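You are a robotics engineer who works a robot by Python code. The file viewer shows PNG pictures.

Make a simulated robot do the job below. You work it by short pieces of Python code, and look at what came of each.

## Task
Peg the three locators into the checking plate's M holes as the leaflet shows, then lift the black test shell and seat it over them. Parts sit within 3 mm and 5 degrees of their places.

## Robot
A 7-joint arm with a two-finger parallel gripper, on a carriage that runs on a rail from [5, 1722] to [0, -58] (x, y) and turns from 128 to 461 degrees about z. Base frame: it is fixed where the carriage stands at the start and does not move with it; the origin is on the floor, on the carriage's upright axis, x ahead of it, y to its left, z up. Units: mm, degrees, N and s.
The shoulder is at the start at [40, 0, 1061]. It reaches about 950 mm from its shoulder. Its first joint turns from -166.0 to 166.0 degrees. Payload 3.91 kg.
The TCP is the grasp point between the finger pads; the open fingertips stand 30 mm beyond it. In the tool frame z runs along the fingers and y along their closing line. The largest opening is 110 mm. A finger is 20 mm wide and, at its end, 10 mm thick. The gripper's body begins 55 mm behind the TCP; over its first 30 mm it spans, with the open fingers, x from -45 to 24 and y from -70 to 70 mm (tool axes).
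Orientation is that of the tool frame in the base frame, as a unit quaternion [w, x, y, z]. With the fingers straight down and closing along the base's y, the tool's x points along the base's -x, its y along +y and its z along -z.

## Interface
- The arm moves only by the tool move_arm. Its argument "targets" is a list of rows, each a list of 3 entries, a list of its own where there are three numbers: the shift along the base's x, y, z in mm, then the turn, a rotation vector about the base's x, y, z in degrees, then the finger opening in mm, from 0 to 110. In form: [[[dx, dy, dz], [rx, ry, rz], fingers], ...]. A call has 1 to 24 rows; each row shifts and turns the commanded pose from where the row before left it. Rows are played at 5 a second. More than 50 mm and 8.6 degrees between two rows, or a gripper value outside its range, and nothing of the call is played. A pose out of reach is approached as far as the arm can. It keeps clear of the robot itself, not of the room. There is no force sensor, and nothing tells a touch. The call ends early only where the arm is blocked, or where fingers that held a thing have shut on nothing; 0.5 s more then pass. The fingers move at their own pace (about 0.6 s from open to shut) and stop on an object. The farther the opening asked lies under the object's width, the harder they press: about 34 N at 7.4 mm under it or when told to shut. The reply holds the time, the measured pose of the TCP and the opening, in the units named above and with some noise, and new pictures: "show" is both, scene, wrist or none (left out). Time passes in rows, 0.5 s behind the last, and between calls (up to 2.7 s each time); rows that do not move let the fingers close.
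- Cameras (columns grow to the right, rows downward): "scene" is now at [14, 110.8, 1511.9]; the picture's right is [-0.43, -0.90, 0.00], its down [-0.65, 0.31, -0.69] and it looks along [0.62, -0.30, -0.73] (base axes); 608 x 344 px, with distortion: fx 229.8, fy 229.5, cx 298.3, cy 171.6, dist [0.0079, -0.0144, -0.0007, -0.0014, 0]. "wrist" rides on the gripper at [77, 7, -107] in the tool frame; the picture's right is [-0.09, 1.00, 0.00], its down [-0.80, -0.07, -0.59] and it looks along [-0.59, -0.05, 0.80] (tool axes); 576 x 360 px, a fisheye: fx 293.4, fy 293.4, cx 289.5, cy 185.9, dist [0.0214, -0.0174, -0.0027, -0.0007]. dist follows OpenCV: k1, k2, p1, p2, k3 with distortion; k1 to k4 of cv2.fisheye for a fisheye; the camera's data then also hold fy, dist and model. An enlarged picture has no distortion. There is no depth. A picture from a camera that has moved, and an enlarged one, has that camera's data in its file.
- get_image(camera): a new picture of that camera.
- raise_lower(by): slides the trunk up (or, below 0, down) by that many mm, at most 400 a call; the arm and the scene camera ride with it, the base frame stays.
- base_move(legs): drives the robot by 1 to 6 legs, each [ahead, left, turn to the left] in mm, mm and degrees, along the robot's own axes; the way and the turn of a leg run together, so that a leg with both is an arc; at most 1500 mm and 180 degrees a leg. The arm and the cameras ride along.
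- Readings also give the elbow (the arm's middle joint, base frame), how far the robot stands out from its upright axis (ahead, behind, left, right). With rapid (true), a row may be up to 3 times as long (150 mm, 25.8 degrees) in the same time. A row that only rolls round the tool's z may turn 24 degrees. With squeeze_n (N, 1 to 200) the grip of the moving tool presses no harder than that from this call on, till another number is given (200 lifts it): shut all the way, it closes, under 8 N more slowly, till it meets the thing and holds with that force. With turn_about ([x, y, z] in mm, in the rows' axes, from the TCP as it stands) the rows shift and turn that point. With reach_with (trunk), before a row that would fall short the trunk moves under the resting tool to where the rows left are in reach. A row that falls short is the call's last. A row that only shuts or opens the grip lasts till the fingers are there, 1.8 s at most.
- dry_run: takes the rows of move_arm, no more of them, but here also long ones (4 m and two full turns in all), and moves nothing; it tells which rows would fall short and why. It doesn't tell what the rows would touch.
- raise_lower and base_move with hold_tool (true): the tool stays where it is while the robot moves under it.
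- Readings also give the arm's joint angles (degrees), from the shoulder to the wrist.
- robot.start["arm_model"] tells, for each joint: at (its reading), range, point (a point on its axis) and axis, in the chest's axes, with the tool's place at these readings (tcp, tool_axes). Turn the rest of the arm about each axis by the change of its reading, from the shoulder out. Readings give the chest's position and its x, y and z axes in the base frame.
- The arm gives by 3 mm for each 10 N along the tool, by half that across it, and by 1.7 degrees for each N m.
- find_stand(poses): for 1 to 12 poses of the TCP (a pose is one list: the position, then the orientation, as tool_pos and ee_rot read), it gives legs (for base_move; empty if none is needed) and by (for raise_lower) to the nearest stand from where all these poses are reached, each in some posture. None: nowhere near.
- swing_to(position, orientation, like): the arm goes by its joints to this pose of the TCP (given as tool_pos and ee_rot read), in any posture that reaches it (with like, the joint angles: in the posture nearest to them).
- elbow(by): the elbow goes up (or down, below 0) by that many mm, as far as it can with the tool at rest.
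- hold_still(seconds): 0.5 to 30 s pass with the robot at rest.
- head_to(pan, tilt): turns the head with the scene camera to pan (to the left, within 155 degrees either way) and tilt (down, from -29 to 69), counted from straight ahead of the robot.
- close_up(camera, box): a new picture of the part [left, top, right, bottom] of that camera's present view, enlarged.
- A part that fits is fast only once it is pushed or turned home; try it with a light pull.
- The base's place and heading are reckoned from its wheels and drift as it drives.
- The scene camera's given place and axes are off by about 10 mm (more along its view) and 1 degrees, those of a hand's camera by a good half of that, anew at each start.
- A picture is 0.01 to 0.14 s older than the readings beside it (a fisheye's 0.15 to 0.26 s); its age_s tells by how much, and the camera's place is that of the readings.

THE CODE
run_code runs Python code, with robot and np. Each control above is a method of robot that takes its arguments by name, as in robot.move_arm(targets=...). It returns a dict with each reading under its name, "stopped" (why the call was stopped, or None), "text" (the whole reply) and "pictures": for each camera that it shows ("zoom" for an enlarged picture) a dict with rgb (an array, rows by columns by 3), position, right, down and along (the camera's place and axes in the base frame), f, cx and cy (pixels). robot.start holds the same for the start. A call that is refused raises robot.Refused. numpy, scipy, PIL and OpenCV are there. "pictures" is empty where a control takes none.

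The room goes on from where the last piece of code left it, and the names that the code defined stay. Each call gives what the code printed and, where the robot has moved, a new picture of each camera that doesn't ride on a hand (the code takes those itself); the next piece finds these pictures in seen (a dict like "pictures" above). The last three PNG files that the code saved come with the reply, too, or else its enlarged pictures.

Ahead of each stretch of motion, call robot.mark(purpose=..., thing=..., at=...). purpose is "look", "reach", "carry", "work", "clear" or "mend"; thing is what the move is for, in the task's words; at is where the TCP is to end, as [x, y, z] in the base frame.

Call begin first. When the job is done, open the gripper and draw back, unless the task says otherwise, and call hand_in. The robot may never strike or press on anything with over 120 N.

Request:
begin()

```text
The code runs in /workdir/runs/start0.
clock: 0.0
tool_pos: [104.2, -420.1, 1115.9]
ee_rot: [-0.001, 0.0, 1.0, 0.0]
gripper_width: 109.9
joint angles: [71.6, 6.8, -10.4, 107.5, 1.3, 65.8, -82.5]
elbow: [58.0, -80.1, 1433.7]
trunk travel left (down, up): [-506.0, 84.0]
robot x, y, heading: [0.7, -1.4, 0.1]
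stands out: [209.0, 209.0, 1932.0, 491.0]
chest position: [-0.1, 0.1, 1062.2]
chest axes: [[1.0, 0.0, 0.0], [0.0, 1.0, 0.0], [0.0, 0.0, 1.0]]
head pan, tilt: [-25.7, 46.5]
at 0 s; pictures: scene
```

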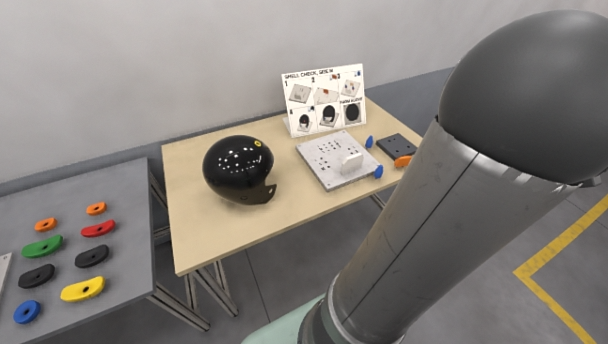

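```python
from PIL import Image
print(robot.start.keys())
print(robot.start['arm_model'])
def save(p,name):
    Image.fromarray(p['rgb']).save(name)
def info(p):
    return {k:(v if k!='rgb' else v.shape) for k,v in p.items()}
r=robot.close_up(camera='scene',box=[275,55,375,145])
print(r['text']); p=r['pictures']['zoom']; print(info(p)); save(p,'a.png')
r=robot.close_up(camera='scene',box=[290,115,430,200])
p2=r['pictures']['zoom']; print(info(p2)); save(p2,'b.png')
r=robot.get_image(camera='wrist'); pw=r['pictures']['wrist']; print(info(pw)); save(pw,'c.png')
```

```text
dict_keys(['stopped', 'text', 'clock', 'tool_pos', 'ee_rot', 'gripper_width', 'joint angles', 'elbow', 'trunk travel left (down, up)', 'robot x, y, heading', 'stands out', 'chest position', 'chest axes', 'head pan, tilt', 'pictures', 'arm_model'])
{'at': [71.6, 6.78, -10.43, 107.5, 1.35, 65.84, -82.51], 'range': [[-164.0, 164.0], [-84.0, 118.0], [-147.0, 147.0], [2.0, 147.0], [-164.0, 164.0], [-115.0, 115.0], [-172.0, 172.0]], 'point': [[40.0, 0.0, -160.0], [40.0, 0.0, 0.0], [44.2, -12.8, 113.2], [59.3, -79.7, 373.0], [75.9, -199.2, 360.3], [105.0, -420.6, 260.1], [105.0, -420.6, 190.1]], 'axis': [[0.0, 0.0, -1.0], [0.9489, 0.3156, 0.0], [0.0372, -0.112, 0.993], [0.9899, 0.1398, -0.0214], [0.1189, -0.9046, -0.4093], [0.9915, 0.1303, 0.0001], [0.0001, 0.0001, -1.0]], 'slides': [False, False, False, False, False, False, False], 'tcp': [105.0, -420.6, 55.1], 'tool_axes': [[-1.0, 0.0001, -0.0001], [0.0001, 1.0, 0.0001], [0.0001, 0.0001, -1.0]]}
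3.84 times; it has an f, cx and cy of its own
{'position': array([  14. ,  110.8, 1511.9]), 'right': array([-0.4341, -0.9009,  0.    ]), 'down': array([-0.6534,  0.3148, -0.6885]), 'along': array([ 0.6202, -0.2988, -0.7253]), 'f': 882.3, 'cx': 201.3, 'cy': 447.6, 'age_s': 0.121, 'rgb': (346, 608, 3)}
{'position': array([  14. ,  110.8, 1511.9]), 'right': array([-0.4341, -0.9009,  0.    ]), 'down': array([-0.6534,  0.3148, -0.6885]), 'along': array([ 0.6202, -0.2988, -0.7253]), 'f': 932.0, 'cx': 53.2, 'cy': 229.7, 'age_s': 0.121, 'rgb': (346, 608, 3)}
{'position': array([  28.4, -414.9, 1223.4]), 'right': array([0.0882, 0.9961, 0.001 ]), 'down': array([ 0.8014, -0.0714,  0.5937]), 'along': array([ 0.5915, -0.0515, -0.8047]), 'f': 293.4, 'cx': 289.5, 'cy': 185.9, 'fy': 293.4, 'dist': array([ 0.0214, -0.0174, -0.0027, -0.0007]), 'model': 'fisheye', 'age_s': 0.23, 'rgb': (360, 576, 3)}
at 0 s; pictures: a.png, b.png, c.png
```

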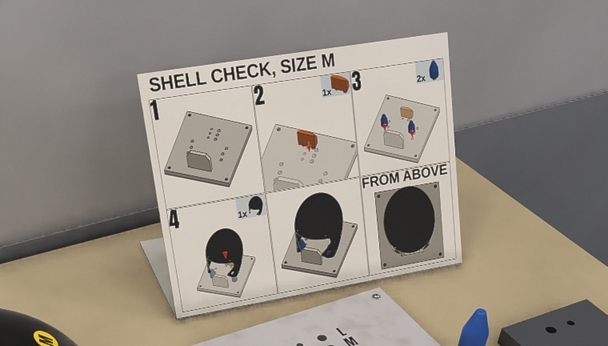

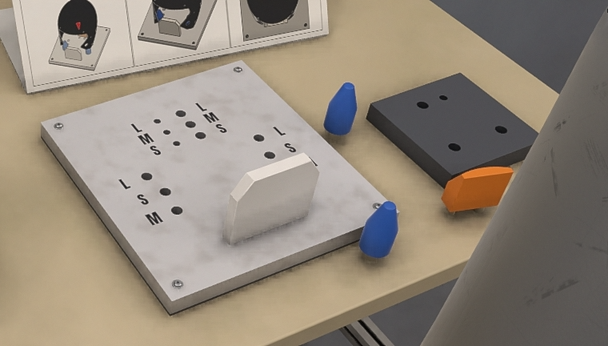

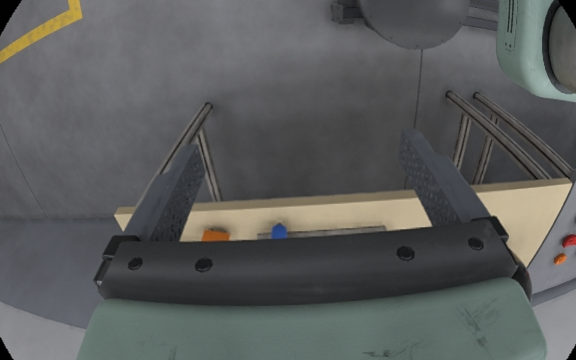

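```python
def zoom(box,name=None,cam='scene',up=2):
    r=robot.close_up(camera=cam,box=box); p=r['pictures']['zoom']
    if name:
        im=Image.fromarray(p['rgb']); im=im.resize((im.width*up,im.height*up),Image.LANCZOS); im.save(name)
    return p
z1=zoom([280,72,335,107],'a.png')
z2=zoom([310,64,365,102],'b.png')
z3=zoom([285,98,368,140],'c.png')
```

```text
at 0 s; pictures: a.png, b.png, c.png
```

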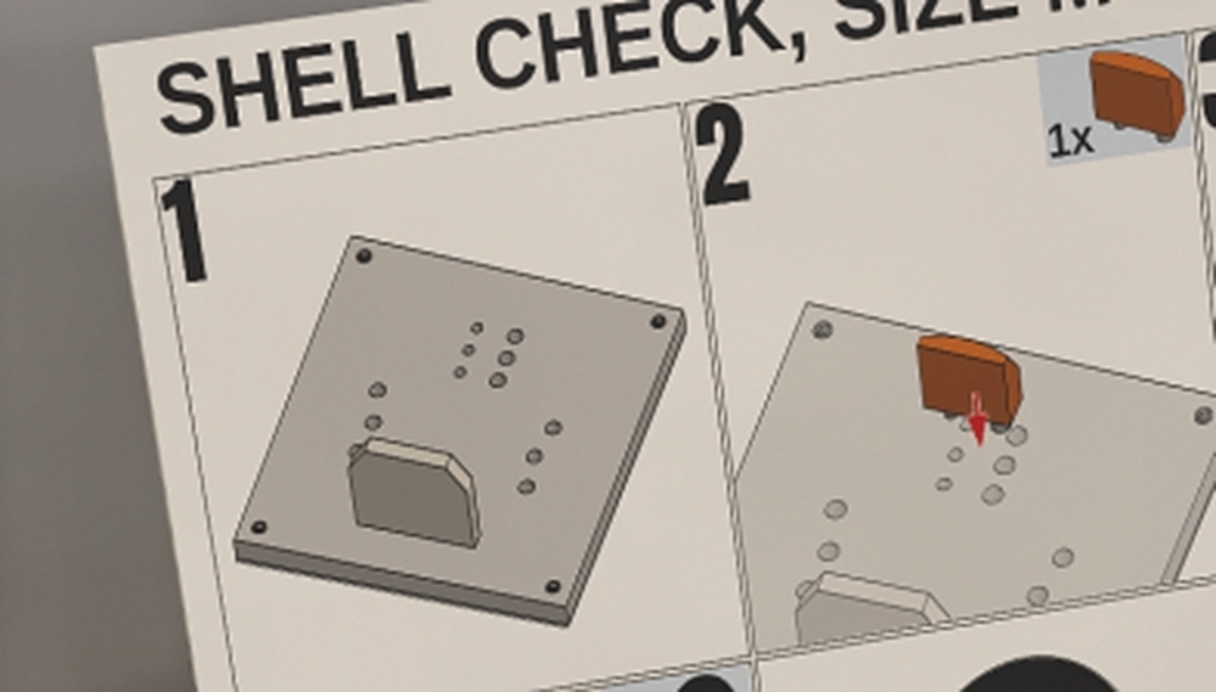

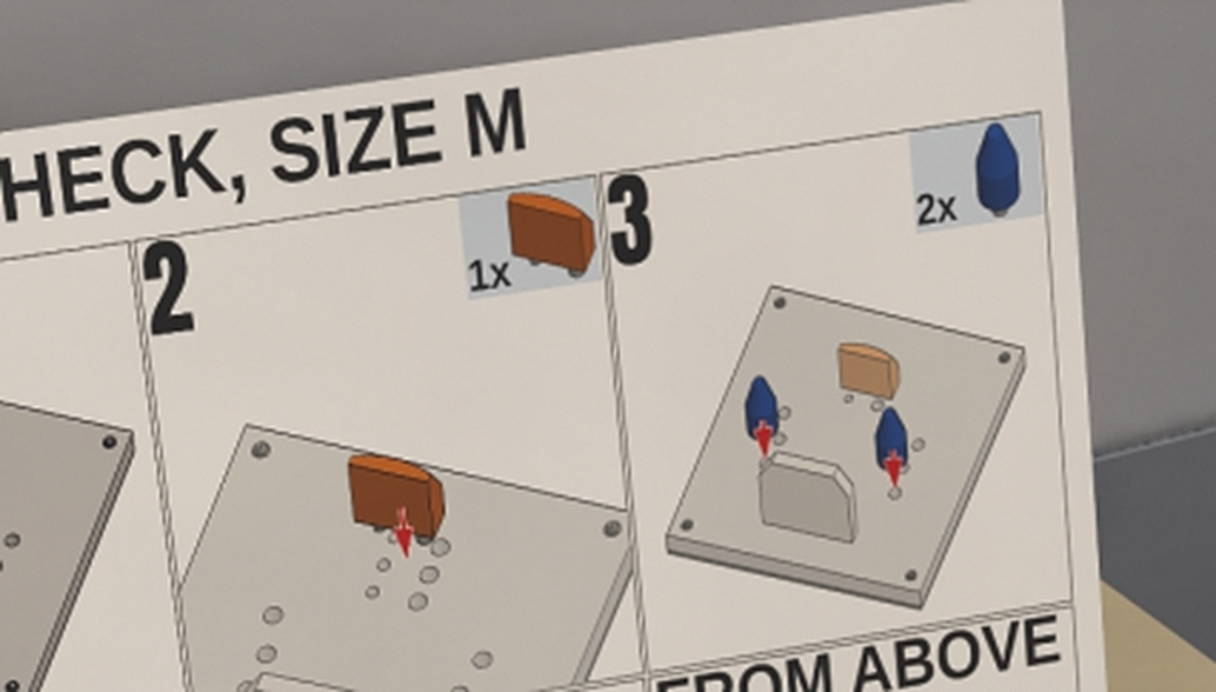

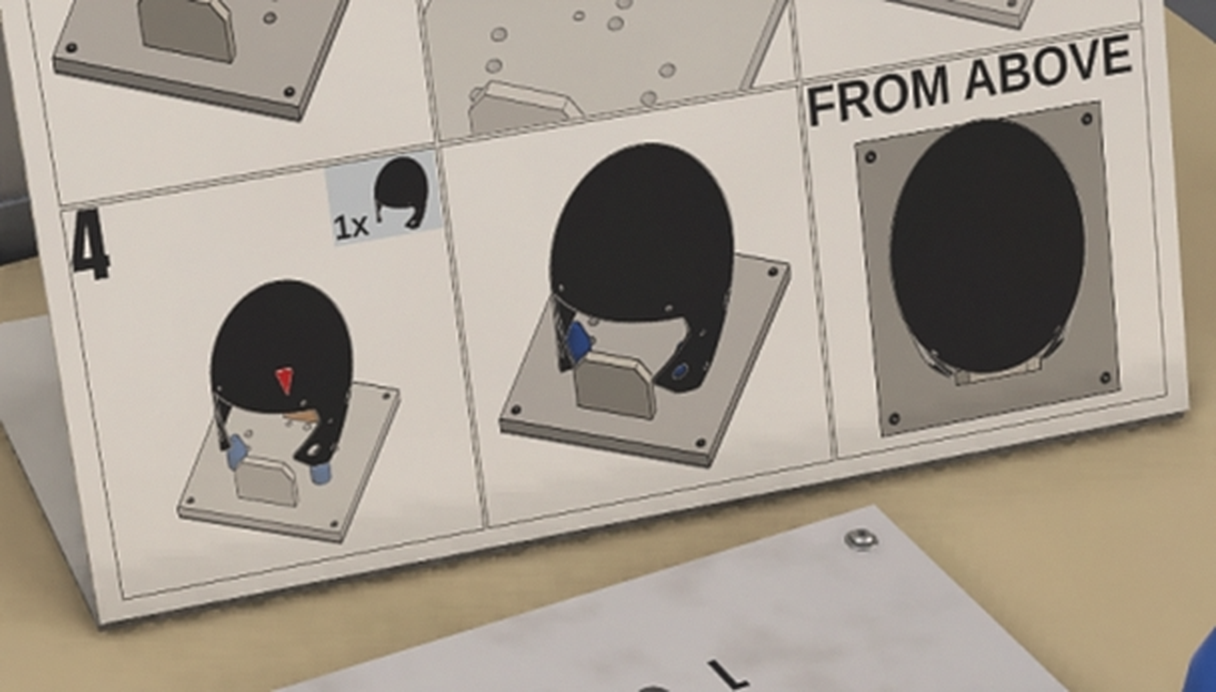

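```python
z4=zoom([190,125,295,215],'a.png')
z5=zoom([355,130,425,185],'b.png')
z6=zoom([293,125,385,195],'c.png')
```

```text
at 0 s; pictures: a.png, b.png, c.png
```

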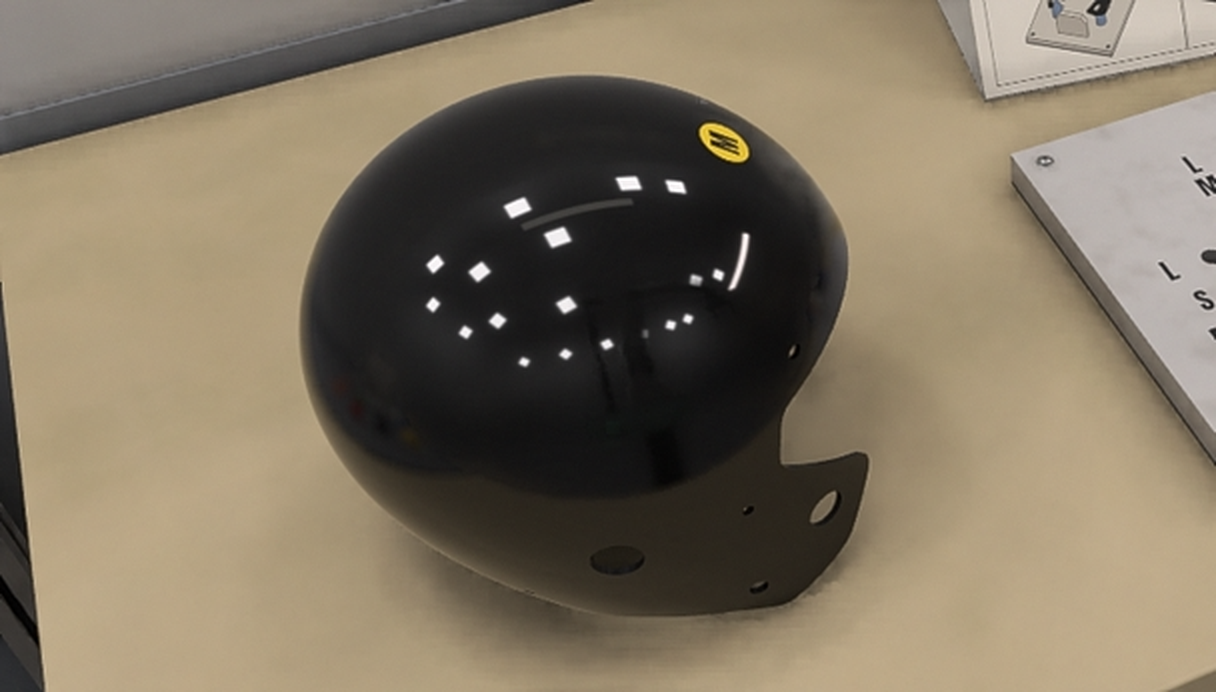

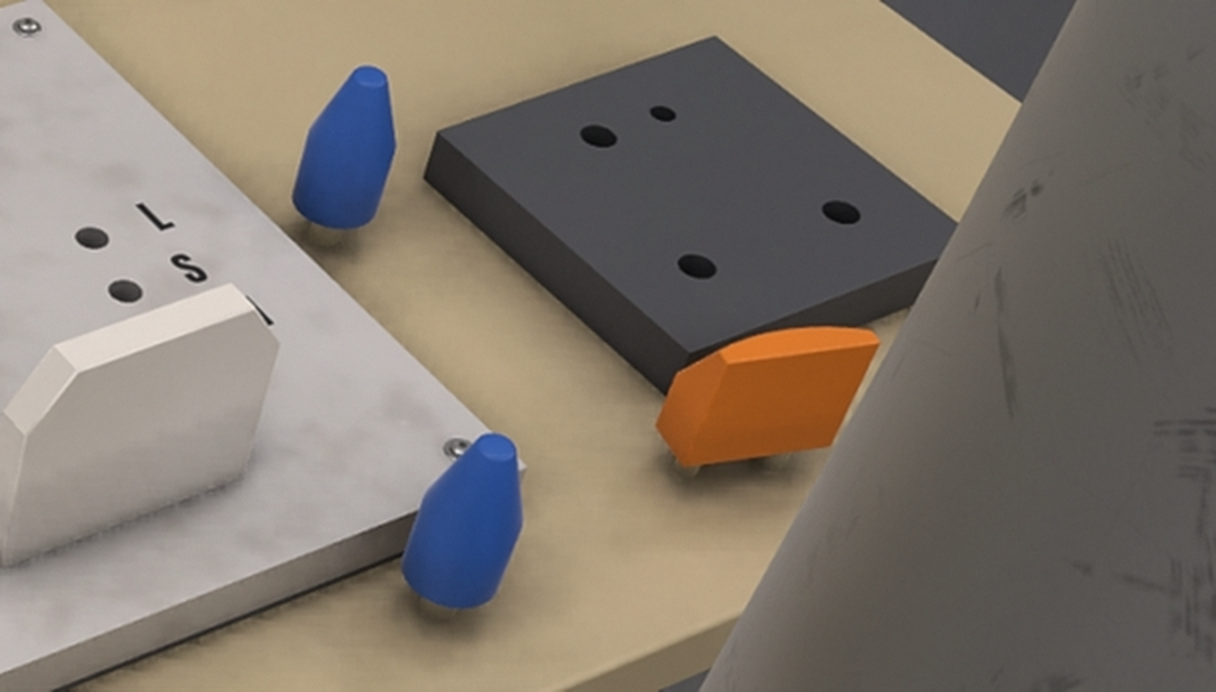

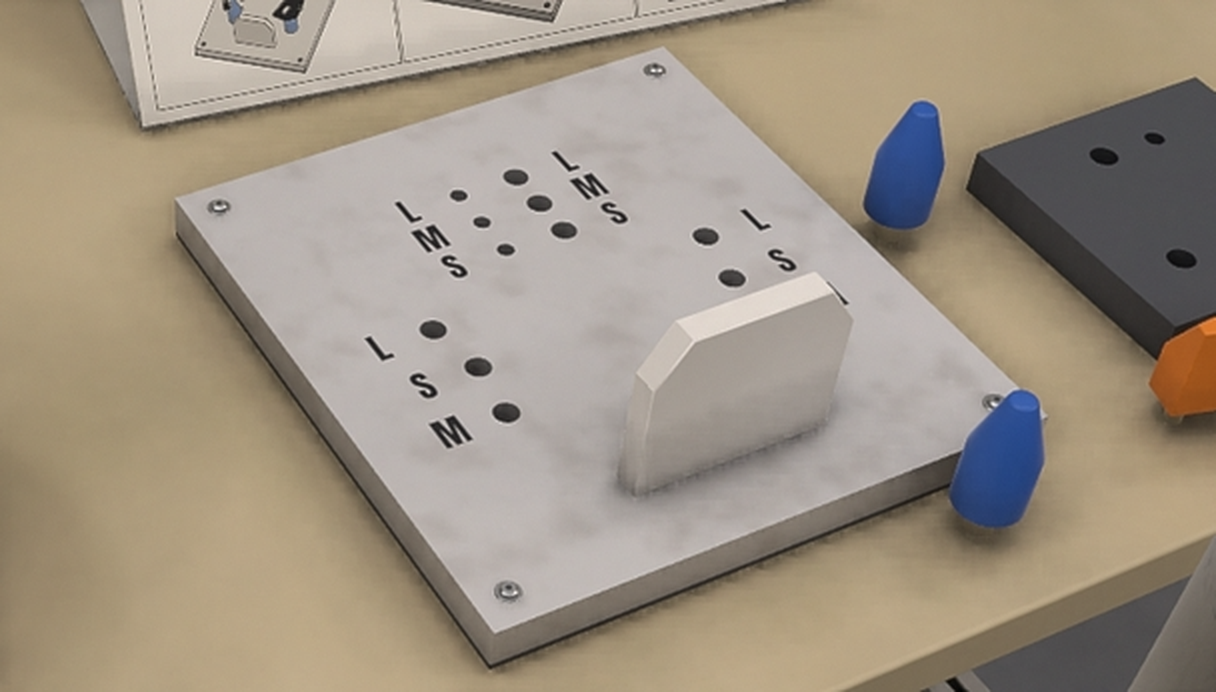

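```python
w1=zoom([190,190,400,260],'a.png',cam='wrist')
w2=zoom([100,170,220,245],'b.png',cam='wrist')
w3=zoom([456,150,576,260],'c.png',cam='wrist')
print(info(w1),info(w2),info(w3))
print(robot.start['text'])
```

```text
{'position': array([  28.4, -414.9, 1223.4]), 'right': array([0.0882, 0.9961, 0.001 ]), 'down': array([ 0.8014, -0.0714,  0.5937]), 'along': array([ 0.5915, -0.0515, -0.8047]), 'f': 755.3, 'cx': 271.4, 'cy': 180.5, 'age_s': 0.23, 'rgb': (576, 576, 3)} {'position': array([  28.4, -414.9, 1223.4]), 'right': array([0.0882, 0.9961, 0.001 ]), 'down': array([ 0.8014, -0.0714,  0.5937]), 'along': array([ 0.5915, -0.0515, -0.8047]), 'f': 1109.5, 'cx': 843.5, 'cy': 191.1, 'age_s': 0.23, 'rgb': (576, 576, 3)} {'position': array([  28.4, -414.9, 1223.4]), 'right': array([0.0882, 0.9961, 0.001 ]), 'down': array([ 0.8014, -0.0714,  0.5937]), 'along': array([ 0.5915, -0.0515, -0.8047]), 'f': 638.9, 'cx': -405.5, 'cy': 220.4, 'age_s': 0.23, 'rgb': (576, 576, 3)}
clock: 0.0
tool_pos: [104.2, -420.1, 1115.9]
ee_rot: [-0.001, 0.0, 1.0, 0.0]
gripper_width: 109.9
joint angles: [71.6, 6.8, -10.4, 107.5, 1.3, 65.8, -82.5]
elbow: [58.0, -80.1, 1433.7]
trunk travel left (down, up): [-506.0, 84.0]
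robot x, y, heading: [0.7, -1.4, 0.1]
stands out: [209.0, 209.0, 1932.0, 491.0]
chest position: [-0.1, 0.1, 1062.2]
chest axes: [[1.0, 0.0, 0.0], [0.0, 1.0, 0.0], [0.0, 0.0, 1.0]]
head pan, tilt: [-25.7, 46.5]
at 0 s; pictures: a.png, b.png, c.png
```

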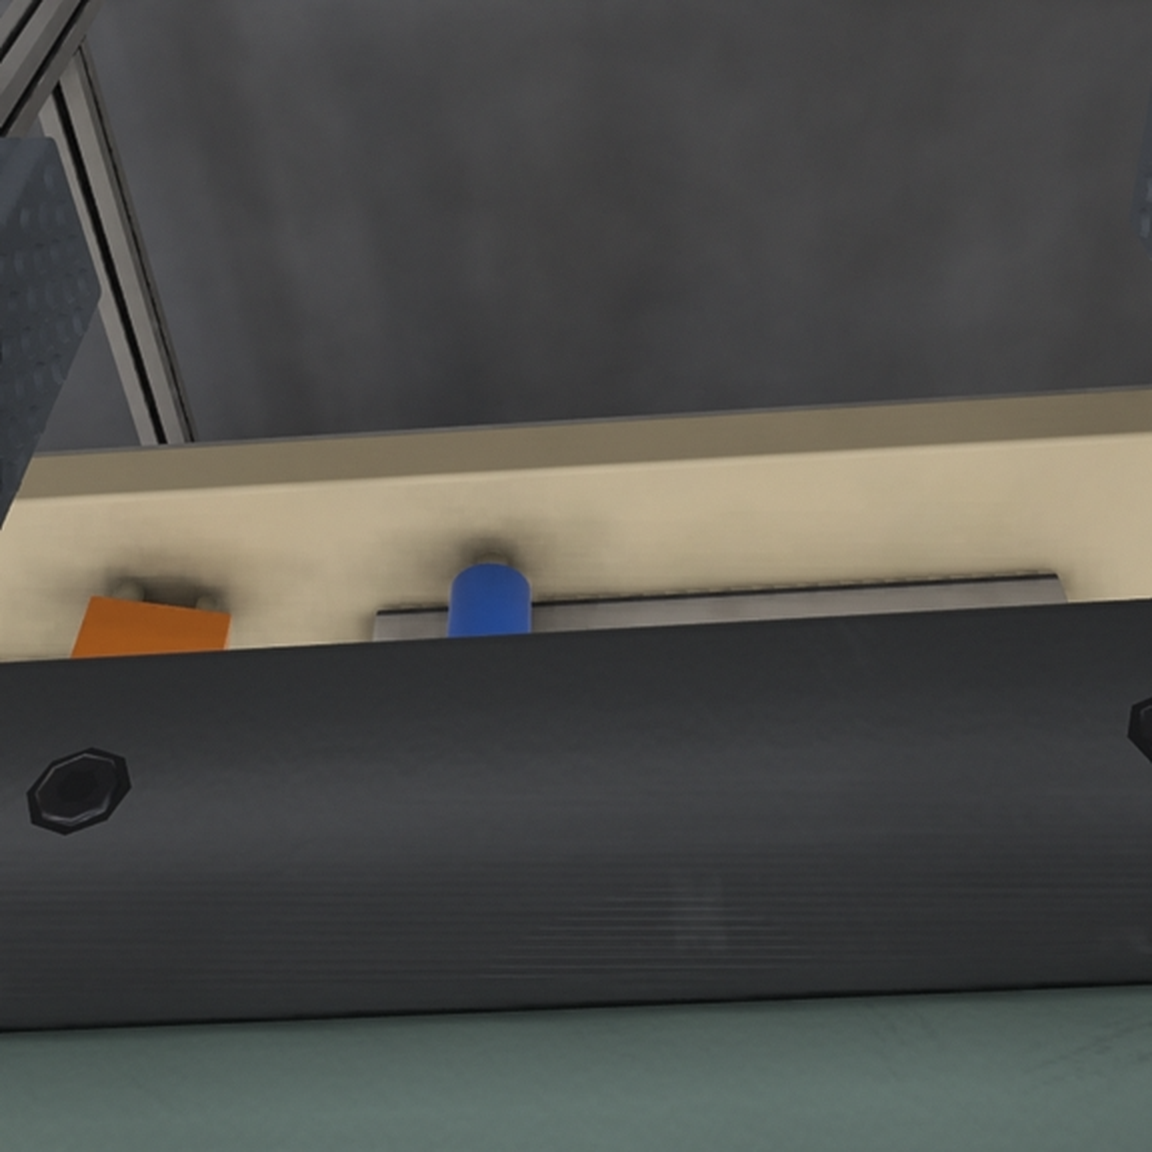

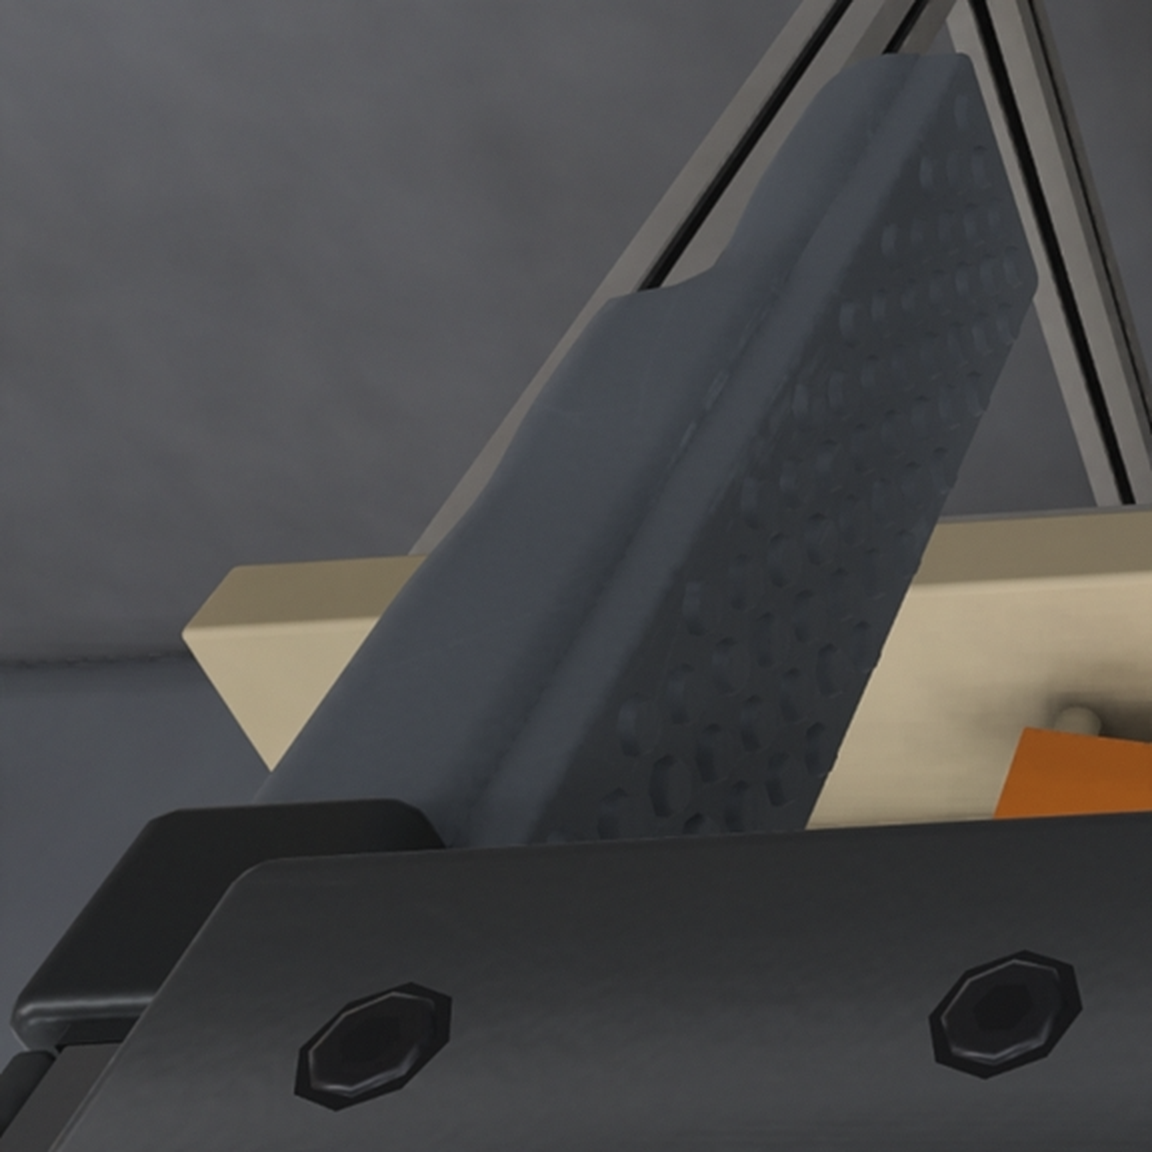

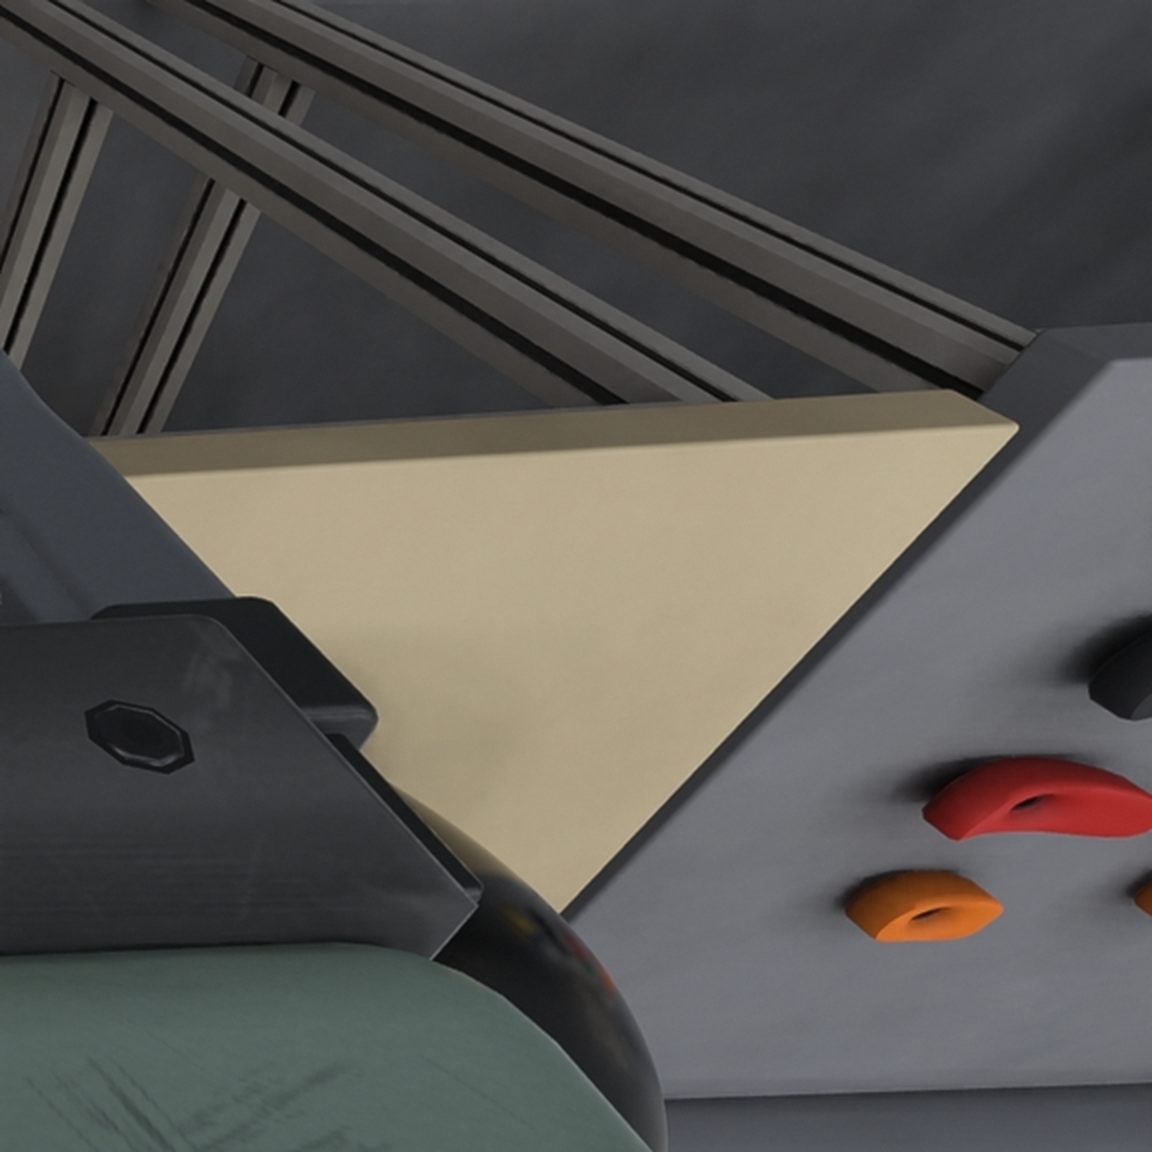

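```python
def ray(p,u,v,up=2):
    u=(u+0.5)/up-0.5; v=(v+0.5)/up-0.5
    d=p['along']+p['right']*(u-p['cx'])/p['f']+p['down']*(v-p['cy'])/p.get('fy',p['f'])
    return np.array(p['position'],float), d/np.linalg.norm(d)
def tri(rays):
    A=np.zeros((3,3));b=np.zeros(3)
    for o,d in rays:
        M=np.eye(3)-np.outer(d,d);A+=M;b+=M@o
    X=np.linalg.solve(A,b)
    return X.round(1),[round(float(np.linalg.norm(np.cross(X-o,d))),1) for o,d in rays]
def onz(r,z):
    o,d=r; return (o+d*(z-o[2])/d[2]).round(1)
def proj(p,X,up=2):
    d=np.asarray(X,float)-p['position']; z=d@p['along']
    u=p['cx']+p['f']*(d@p['right'])/z; v=p['cy']+p.get('fy',p['f'])*(d@p['down'])/z
    return np.stack([(u+0.5)*up-0.5,(v+0.5)*up-0.5],-1)
print('plate corner bottom',tri([ray(z6,491,667),ray(w1,1057,574)]))
print('orange corner',tri([ray(z5,683,466),ray(w1,230,614)]))
z7=zoom([160,255,220,290],'a.png')
```

```text
plate corner bottom (array([ 482.4, -244.3,  779.6]), [1.5, 1.5])
orange corner (array([ 464.3, -581.8,  792.3]), [3.0, 3.0])
at 0 s; pictures: a.png
```

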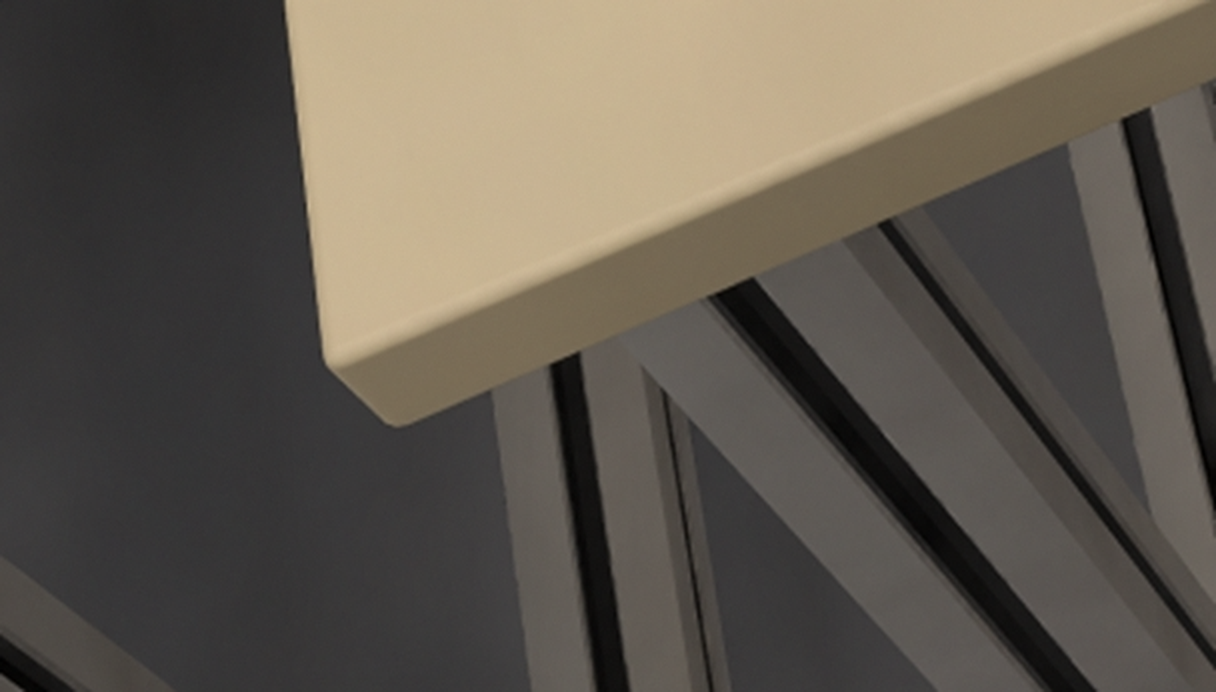

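```python
print('table corner',tri([ray(z7,328,362),ray(w3,1018,427)]))
ZT=780
c=onz(ray(z6,491,667),ZT)
for z in range(790,808,2): print(z,onz(ray(z6,495,634),z),c)
ZP=800
pts=dict(c_nl=(495,634),c_fl=(176,201),c_fr=(664,47),c_nr=(1047,412),s_nl=(508,590),s_fl=(218,206),s_fr=(654,69),s_nr=(993,401),
 hL1=(458,195),hM1=(482,222),hS1=(505,249),hL2=(515,177),hM2=(539,203),hS2=(564,230),lL=(432,329),lS=(478,367),lM=(506,412),rL=(705,236),rS=(731,278),wall1=(636,494),wall0=(619,474),wall2=(826,424))
for k,v in pts.items(): print(k,onz(ray(z6,*v),ZP))
print('blue1',onz(ray(z5,440,605),ZT),'blue2',onz(ray(z5,325,236),ZT))
print('orange',onz(ray(z5,683,466),792),onz(ray(w1,230,614),792),onz(ray(w1,91,597),792))
for z in range(820,870,5): print(z,onz(ray(z5,728,364),z),onz(ray(z5,878,344),z),onz(ray(z5,495,446),z),onz(ray(z5,368,76),z),onz(ray(z6,693,341),z))
print('shell',onz(ray(z4,785,603),ZT),onz(ray(z4,620,615),ZT))
print('leaflet',onz(ray(z6,143,128),ZT),onz(ray(z3,1188,411),ZT))
```

```text
table corner (array([415.3, 338.6, 779. ]), [1.6, 1.6])
790 [ 491.5 -250.4  790. ] [ 483.8 -245.   780. ]
792 [ 490.1 -249.4  792. ] [ 483.8 -245.   780. ]
794 [ 488.8 -248.4  794. ] [ 483.8 -245.   780. ]
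796 [ 487.5 -247.4  796. ] [ 483.8 -245.   780. ]
798 [ 486.2 -246.4  798. ] [ 483.8 -245.   780. ]
800 [ 484.9 -245.4  800. ] [ 483.8 -245.   780. ]
802 [ 483.5 -244.4  802. ] [ 483.8 -245.   780. ]
804 [ 482.2 -243.4  804. ] [ 483.8 -245.   780. ]
806 [ 480.9 -242.4  806. ] [ 483.8 -245.   780. ]
c_nl [ 484.9 -245.4  800. ]
c_fl [ 785.4 -244.5  800. ]
c_fr [ 787.3 -527.8  800. ]
c_nr [ 487.7 -529.9  800. ]
s_nl [ 502.6 -262.1  800. ]
s_fl [ 773.1 -261.2  800. ]
s_fr [ 773.6 -512.5  800. ]
s_nr [ 503.6 -512.9  800. ]
hL1 [ 729.8 -370.2  800. ]
hM1 [ 707.3 -370.4  800. ]
hS1 [ 685.6 -370.3  800. ]
hL2 [ 729.6 -402.3  800. ]
hM2 [ 707.5 -402.6  800. ]
hS2 [ 685.2 -402.9  800. ]
lL [ 652.4 -311.6  800. ]
lS [ 621.6 -317.8  800. ]
lM [ 591.5 -314.5  800. ]
rL [ 652.2 -461.2  800. ]
rS [ 621.9 -455.1  800. ]
wall1 [ 525.  -339.1  800. ]
wall0 [ 538.1 -338.9  800. ]
wall2 [ 524.1 -437.4  800. ]
blue1 [ 459.6 -475.9  780. ] blue2 [ 631.8 -559.4  780. ]
orange [ 467.6 -585.3  792. ] [ 460.7 -580.   792. ] [ 446.2 -633.4  792. ]
820 [ 481.8 -607.3  820. ] [ 466.8 -662.   820. ] [ 485.  -507.4  820. ] [ 667.3 -596.5  820. ] [ 577.5 -400.   820. ]
825 [ 478.5 -602.1  825. ] [ 463.5 -656.4  825. ] [ 481.6 -503.   825. ] [ 662.6 -591.4  825. ] [ 573.4 -396.3  825. ]
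830 [ 475.1 -596.9  830. ] [ 460.3 -650.8  830. ] [ 478.2 -498.5  830. ] [ 657.9 -586.2  830. ] [ 569.3 -392.6  830. ]
835 [ 471.7 -591.7  835. ] [ 457.  -645.2  835. ] [ 474.8 -494.   835. ] [ 653.2 -581.1  835. ] [ 565.3 -388.9  835. ]
840 [ 468.3 -586.5  840. ] [ 453.7 -639.6  840. ] [ 471.4 -489.6  840. ] [ 648.5 -576.   840. ] [ 561.2 -385.2  840. ]
845 [ 464.9 -581.3  845. ] [ 450.5 -634.1  845. ] [ 468.  -485.1  845. ] [ 643.7 -570.9  845. ] [ 557.1 -381.6  845. ]
850 [ 461.5 -576.1  850. ] [ 447.2 -628.5  850. ] [ 464.6 -480.6  850. ] [ 639.  -565.8  850. ] [ 553.  -377.9  850. ]
855 [ 458.2 -570.9  855. ] [ 443.9 -622.9  855. ] [ 461.2 -476.2  855. ] [ 634.3 -560.7  855. ] [ 549.  -374.2  855. ]
860 [ 454.8 -565.8  860. ] [ 440.6 -617.3  860. ] [ 457.8 -471.7  860. ] [ 629.6 -555.6  860. ] [ 544.9 -370.5  860. ]
865 [ 451.4 -560.6  865. ] [ 437.4 -611.7  865. ] [ 454.4 -467.2  865. ] [ 624.9 -550.5  865. ] [ 540.8 -366.8  865. ]
shell [540.7  -2.6 780. ] [569.8  74.7 780. ]
leaflet [ 867.3 -263.9  780. ] [ 806.9 -683.7  780. ]
at 0 s; pictures: none, as the robot has not moved
```

```python
from scipy.spatial.transform import Rotation as Rot, Slerp
R0=np.diag([-1.,1,-1])
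def Rz(a): return Rot.from_euler('z',a,degrees=True).as_matrix()
def Ry(a): return Rot.from_euler('y',a,degrees=True).as_matrix()
def Rx(a): return Rot.from_euler('x',a,degrees=True).as_matrix()
def RT(yaw,lean): return Rz(yaw)@Ry(-lean)@R0
def q_of(R):
    x,y,z,w=Rot.from_matrix(R).as_quat(); return [float(w),float(x),float(y),float(z)]
def R_of(q): return Rot.from_quat([q[1],q[2],q[3],q[0]]).as_matrix()
print(RT(0,15)[:,2])
for lean in (0,10,15,20,25):
    poses=[[463,-610,825]+q_of(RT(-15,lean)),[707,-386,835]+q_of(RT(0,lean)),[632,-559,828]+q_of(RT(-35,lean)),[707,-386,900]+q_of(RT(0,lean))]
    try:
        r=robot.find_stand(poses=poses); print(lean,r['text'])
    except Exception as e: print(lean,e)
zs0=[zoom([200,130,280,210]),zoom([240,165,290,210],'a.png')]
```

```text
[ 0.25881905  0.         -0.96592583]
0 legs: None
by: None
10 legs: None
by: None
15 legs: None
by: None
20 legs: [[-0.2, -62.7, 0.0]]
by: 0.0
25 legs: [[-0.2, -62.7, 0.0]]
by: 0.0
at 0 s; pictures: scene, a.png
```

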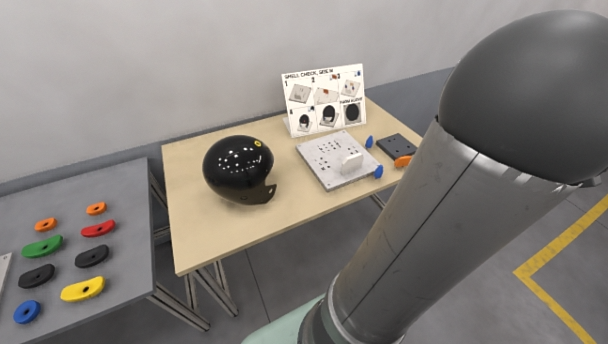

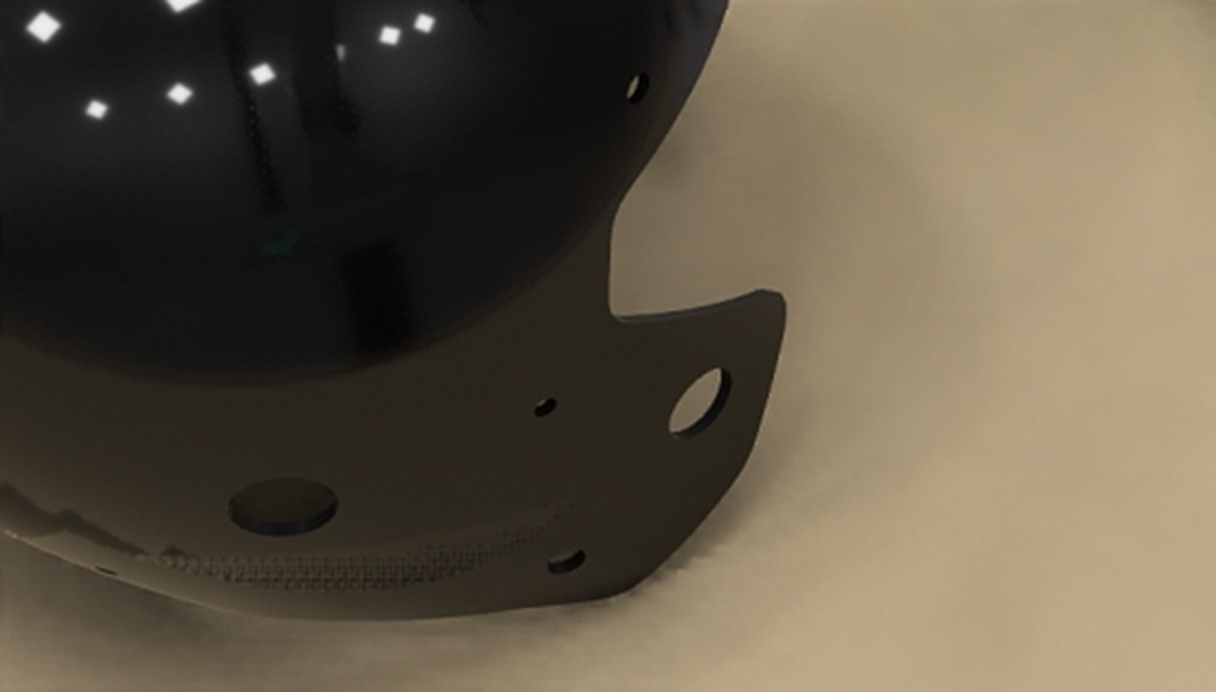

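```python
AM=robot.start['arm_model']
def fk(q,chest):
    T=np.eye(4); P=[]
    for i in range(7):
        a=np.array(AM['axis'][i]);a=a/np.linalg.norm(a);p=np.array(AM['point'][i])
        P.append((T@np.r_[p,1])[:3]+chest)
        Ri=Rot.from_rotvec(a*np.radians(q[i]-AM['at'][i])).as_matrix()
        Ti=np.eye(4);Ti[:3,:3]=Ri;Ti[:3,3]=p-Ri@p
        T=T@Ti
    return (T@np.r_[AM['tcp'],1])[:3]+chest, T[:3,:3]@np.array(AM['tool_axes']).T, np.array(P)
robot.mark(purpose='reach',thing='orange locator',at=[458,-608,825])
last=robot.base_move(legs=[[0,-55,0]])
print(last['text'])
```

```text
clock: 1.1
tool_pos: [105.0, -477.7, 1115.6]
ee_rot: [-0.001, 0.0, 1.0, 0.0]
gripper_width: 109.9
joint angles: [71.6, 6.8, -10.4, 107.5, 1.3, 65.8, -82.5]
elbow: [59.3, -137.6, 1434.3]
trunk travel left (down, up): [-506.0, 84.0]
robot x, y, heading: [-1.1, -57.4, -0.1]
stands out: [209.0, 209.0, 1988.0, 491.0]
chest position: [0.3, -56.1, 1060.7]
chest axes: [[1.0, 0.0, 0.0], [0.0, 1.0, 0.0001], [0.0, -0.0001, 1.0]]
head pan, tilt: [-25.7, 46.5]
at 1 s; pictures: scene
```

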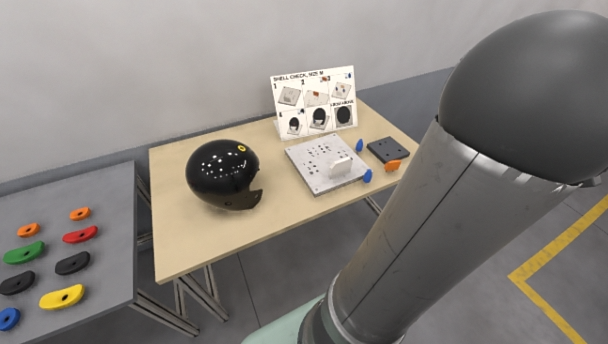

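```python
s_pl=zoom([280,130,375,200],'a.png')
s_lo=zoom([350,133,415,188],'b.png')
s_sh=zoom([180,135,270,215],'c.png')
for i in range(3):
    r=robot.get_image(camera='wrist'); print(r.keys(), r['text'], info(r['pictures']['wrist']))
print(info(s_pl))
```

```text
dict_keys(['stopped', 'text', 'taken', 'pictures']) taken {'position': array([  28.5, -470.3, 1223.3]), 'right': array([0.0872, 0.9962, 0.0018]), 'down': array([ 0.8012, -0.0712,  0.594 ]), 'along': array([ 0.5919, -0.0504, -0.8044]), 'f': 293.4, 'cx': 289.5, 'cy': 185.9, 'fy': 293.4, 'dist': array([ 0.0214, -0.0174, -0.0027, -0.0007]), 'model': 'fisheye', 'age_s': 0.217, 'rgb': (360, 576, 3)}
dict_keys(['stopped', 'text', 'taken', 'pictures']) taken {'position': array([  28.5, -470.3, 1223.3]), 'right': array([0.0872, 0.9962, 0.0018]), 'down': array([ 0.8012, -0.0712,  0.594 ]), 'along': array([ 0.5919, -0.0504, -0.8044]), 'f': 293.4, 'cx': 289.5, 'cy': 185.9, 'fy': 293.4, 'dist': array([ 0.0214, -0.0174, -0.0027, -0.0007]), 'model': 'fisheye', 'age_s': 0.217, 'rgb': (360, 576, 3)}
dict_keys(['stopped', 'text', 'taken', 'pictures']) taken {'position': array([  28.5, -470.3, 1223.3]), 'right': array([0.0872, 0.9962, 0.0018]), 'down': array([ 0.8012, -0.0712,  0.594 ]), 'along': array([ 0.5919, -0.0504, -0.8044]), 'f': 293.4, 'cx': 289.5, 'cy': 185.9, 'fy': 293.4, 'dist': array([ 0.0214, -0.0174, -0.0027, -0.0007]), 'model': 'fisheye', 'age_s': 0.217, 'rgb': (360, 576, 3)}
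{'position': array([  14.1,   54.4, 1511.9]), 'right': array([-4.341e-01, -9.009e-01, -1.000e-04]), 'down': array([-0.6534,  0.3149, -0.6884]), 'along': array([ 0.6202, -0.2988, -0.7253]), 'f': 1133.1, 'cx': 159.8, 'cy': 205.1, 'age_s': 0.108, 'rgb': (346, 608, 3)}
at 1 s; pictures: a.png, b.png, c.png
```

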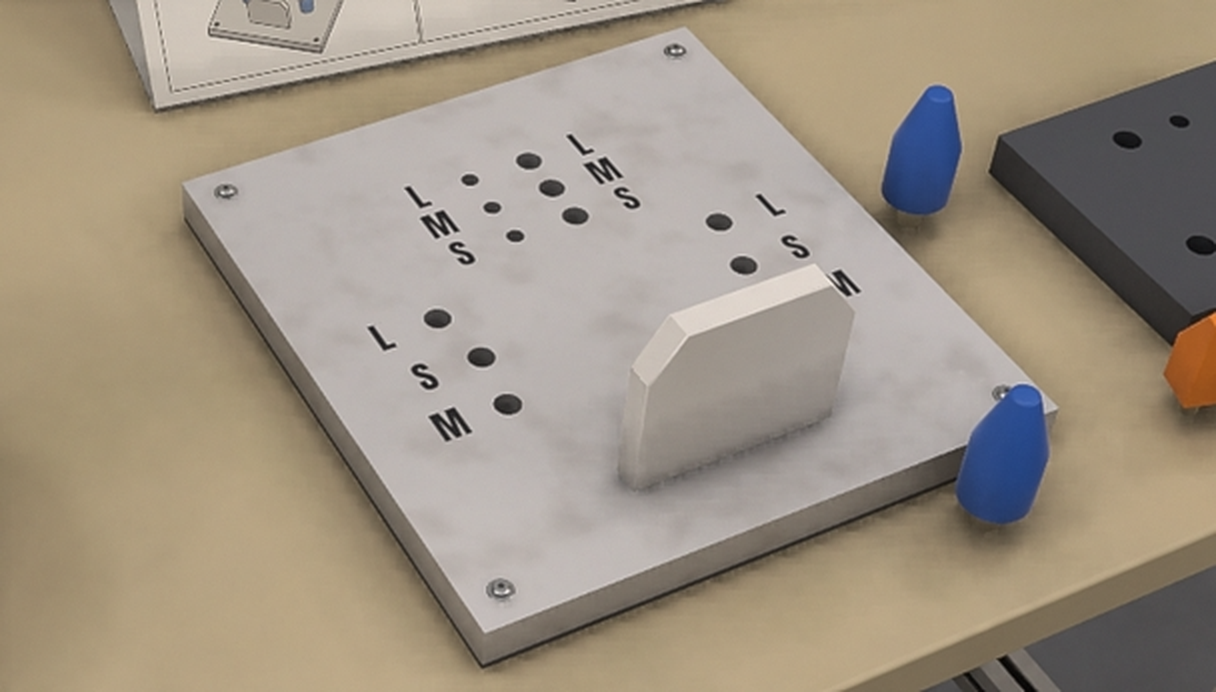

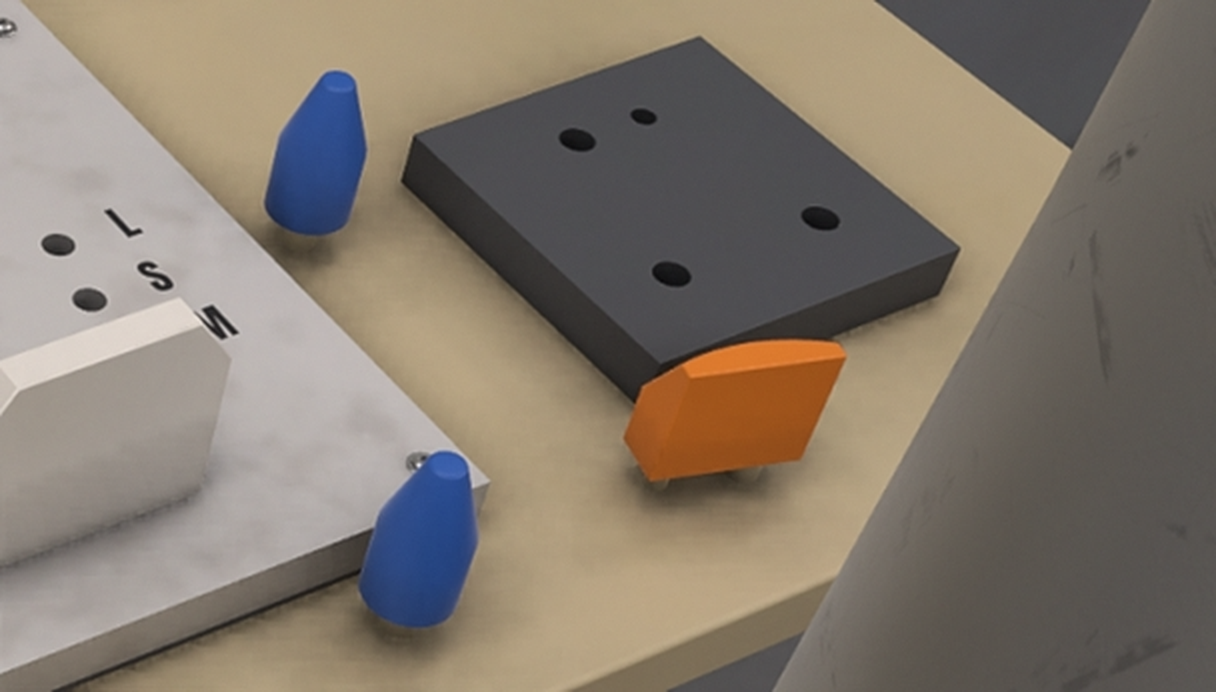

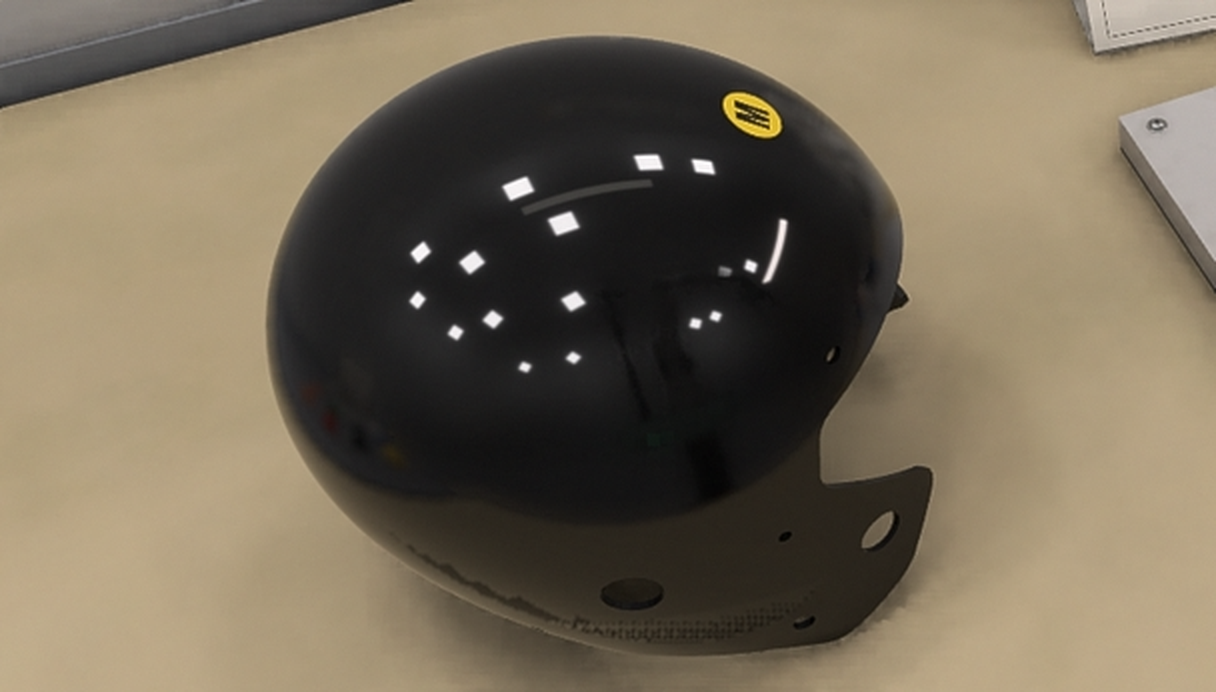

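```python
from scipy.interpolate import CubicSpline, PchipInterpolator
cmd=dict(P=np.array([105.,-477.,1116.]),R=R0.copy(),g=110.)
LOG=[]
def plan(wps,v=35,w=6.5,nmin=2,ease=True,st=None):
    st=st or cmd
    Ps=[st['P']]+[np.array(x[0],float) for x in wps]; Rs=[st['R']]+[x[1] for x in wps]; gs=[st['g']]+[x[2] for x in wps]
    s=[0]
    for i in range(1,len(Ps)):
        a=np.degrees(Rot.from_matrix(Rs[i]@Rs[i-1].T).magnitude())
        s.append(s[-1]+max(np.linalg.norm(Ps[i]-Ps[i-1])/v,a/w,1e-3))
    s=np.array(s); fP=PchipInterpolator(s,np.array(Ps)); fR=Slerp(s,Rot.from_matrix(np.array(Rs)))
    n=max(nmin,int(np.ceil(s[-1]+(1.6 if ease else 0))))
    wt=np.ones(n)
    if ease and n>=4: wt[0]=wt[-1]=0.4; wt[1]=wt[-2]=0.8
    elif ease and n==3: wt[0]=wt[-1]=0.6
    t=np.clip(np.cumsum(wt)/wt.sum()*s[-1],0,s[-1])
    rows=[];P=st['P'];R=st['R']
    for ti in t:
        Pn=fP(ti);Rn=fR(ti).as_matrix()
        rows.append([[round(float(x),3) for x in Pn-P],[round(float(x),3) for x in Rot.from_matrix(Rn@R.T).as_rotvec(degrees=True)],round(float(np.interp(ti,s,gs)),1)])
        P,R=Pn,Rn
    return rows,dict(P=Ps[-1].copy(),R=Rs[-1].copy(),g=gs[-1])
def camT(p): return np.array(p['position'],float), Rot.from_matrix(np.array([p['right'],p['down'],p['along']]).T).as_matrix()
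def go(wps,v=35,w=6.5,nmin=2,ease=True,**kw):
    global last,W
    rows,end=plan(wps,v,w,nmin,ease)
    assert len(rows)<=24,len(rows)
    last=robot.move_arm(targets=rows,**kw)
    cmd.update(end)
    W=robot.get_image(camera='wrist')['pictures']['wrist']
    LOG.append(dict(cmd=dict(cmd),P=np.array(last['tool_pos']),R=R_of(last['ee_rot']),cam=camT(W),q=last['joint angles'],W=W))
    print(len(rows),'rows; stopped:',last['stopped'],'| pos',last['tool_pos'],'cmd',cmd['P'].round(1),'rot err',Rot.from_matrix(R_of(last['ee_rot'])@cmd['R'].T).as_rotvec(degrees=True).round(2),'g',last['gripper_width'],'q',last['joint angles'],'chest',last['chest position'])
def dry(wps,v=35,w=6.5):
    rows,end=plan(wps,v,w); r=robot.dry_run(targets=rows); print(len(rows),r['text'])
dry([([400,-578,1000],RT(-12,15),84),([452,-606,900],RT(-15.5,20),84),([452,-606,828],RT(-15.5,20),84)])
robot.mark(purpose='reach',thing='orange locator',at=[455,-607,828])
go([([390,-575,1010],RT(-12,15),84)])
save(W,'a.png'); WA=W
```

```text
17 every row is in reach
11 rows; stopped: None | pos [391.5, -576.8, 1010.0] cmd [ 390. -575. 1010.] rot err [-0.25  0.12 -0.08] g 83.9 q [57.5, 36.1, -3.0, 82.2, 16.0, 52.4, -56.6] chest [0.3, -56.2, 1060.7]
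at 4 s; pictures: scene, a.png
```

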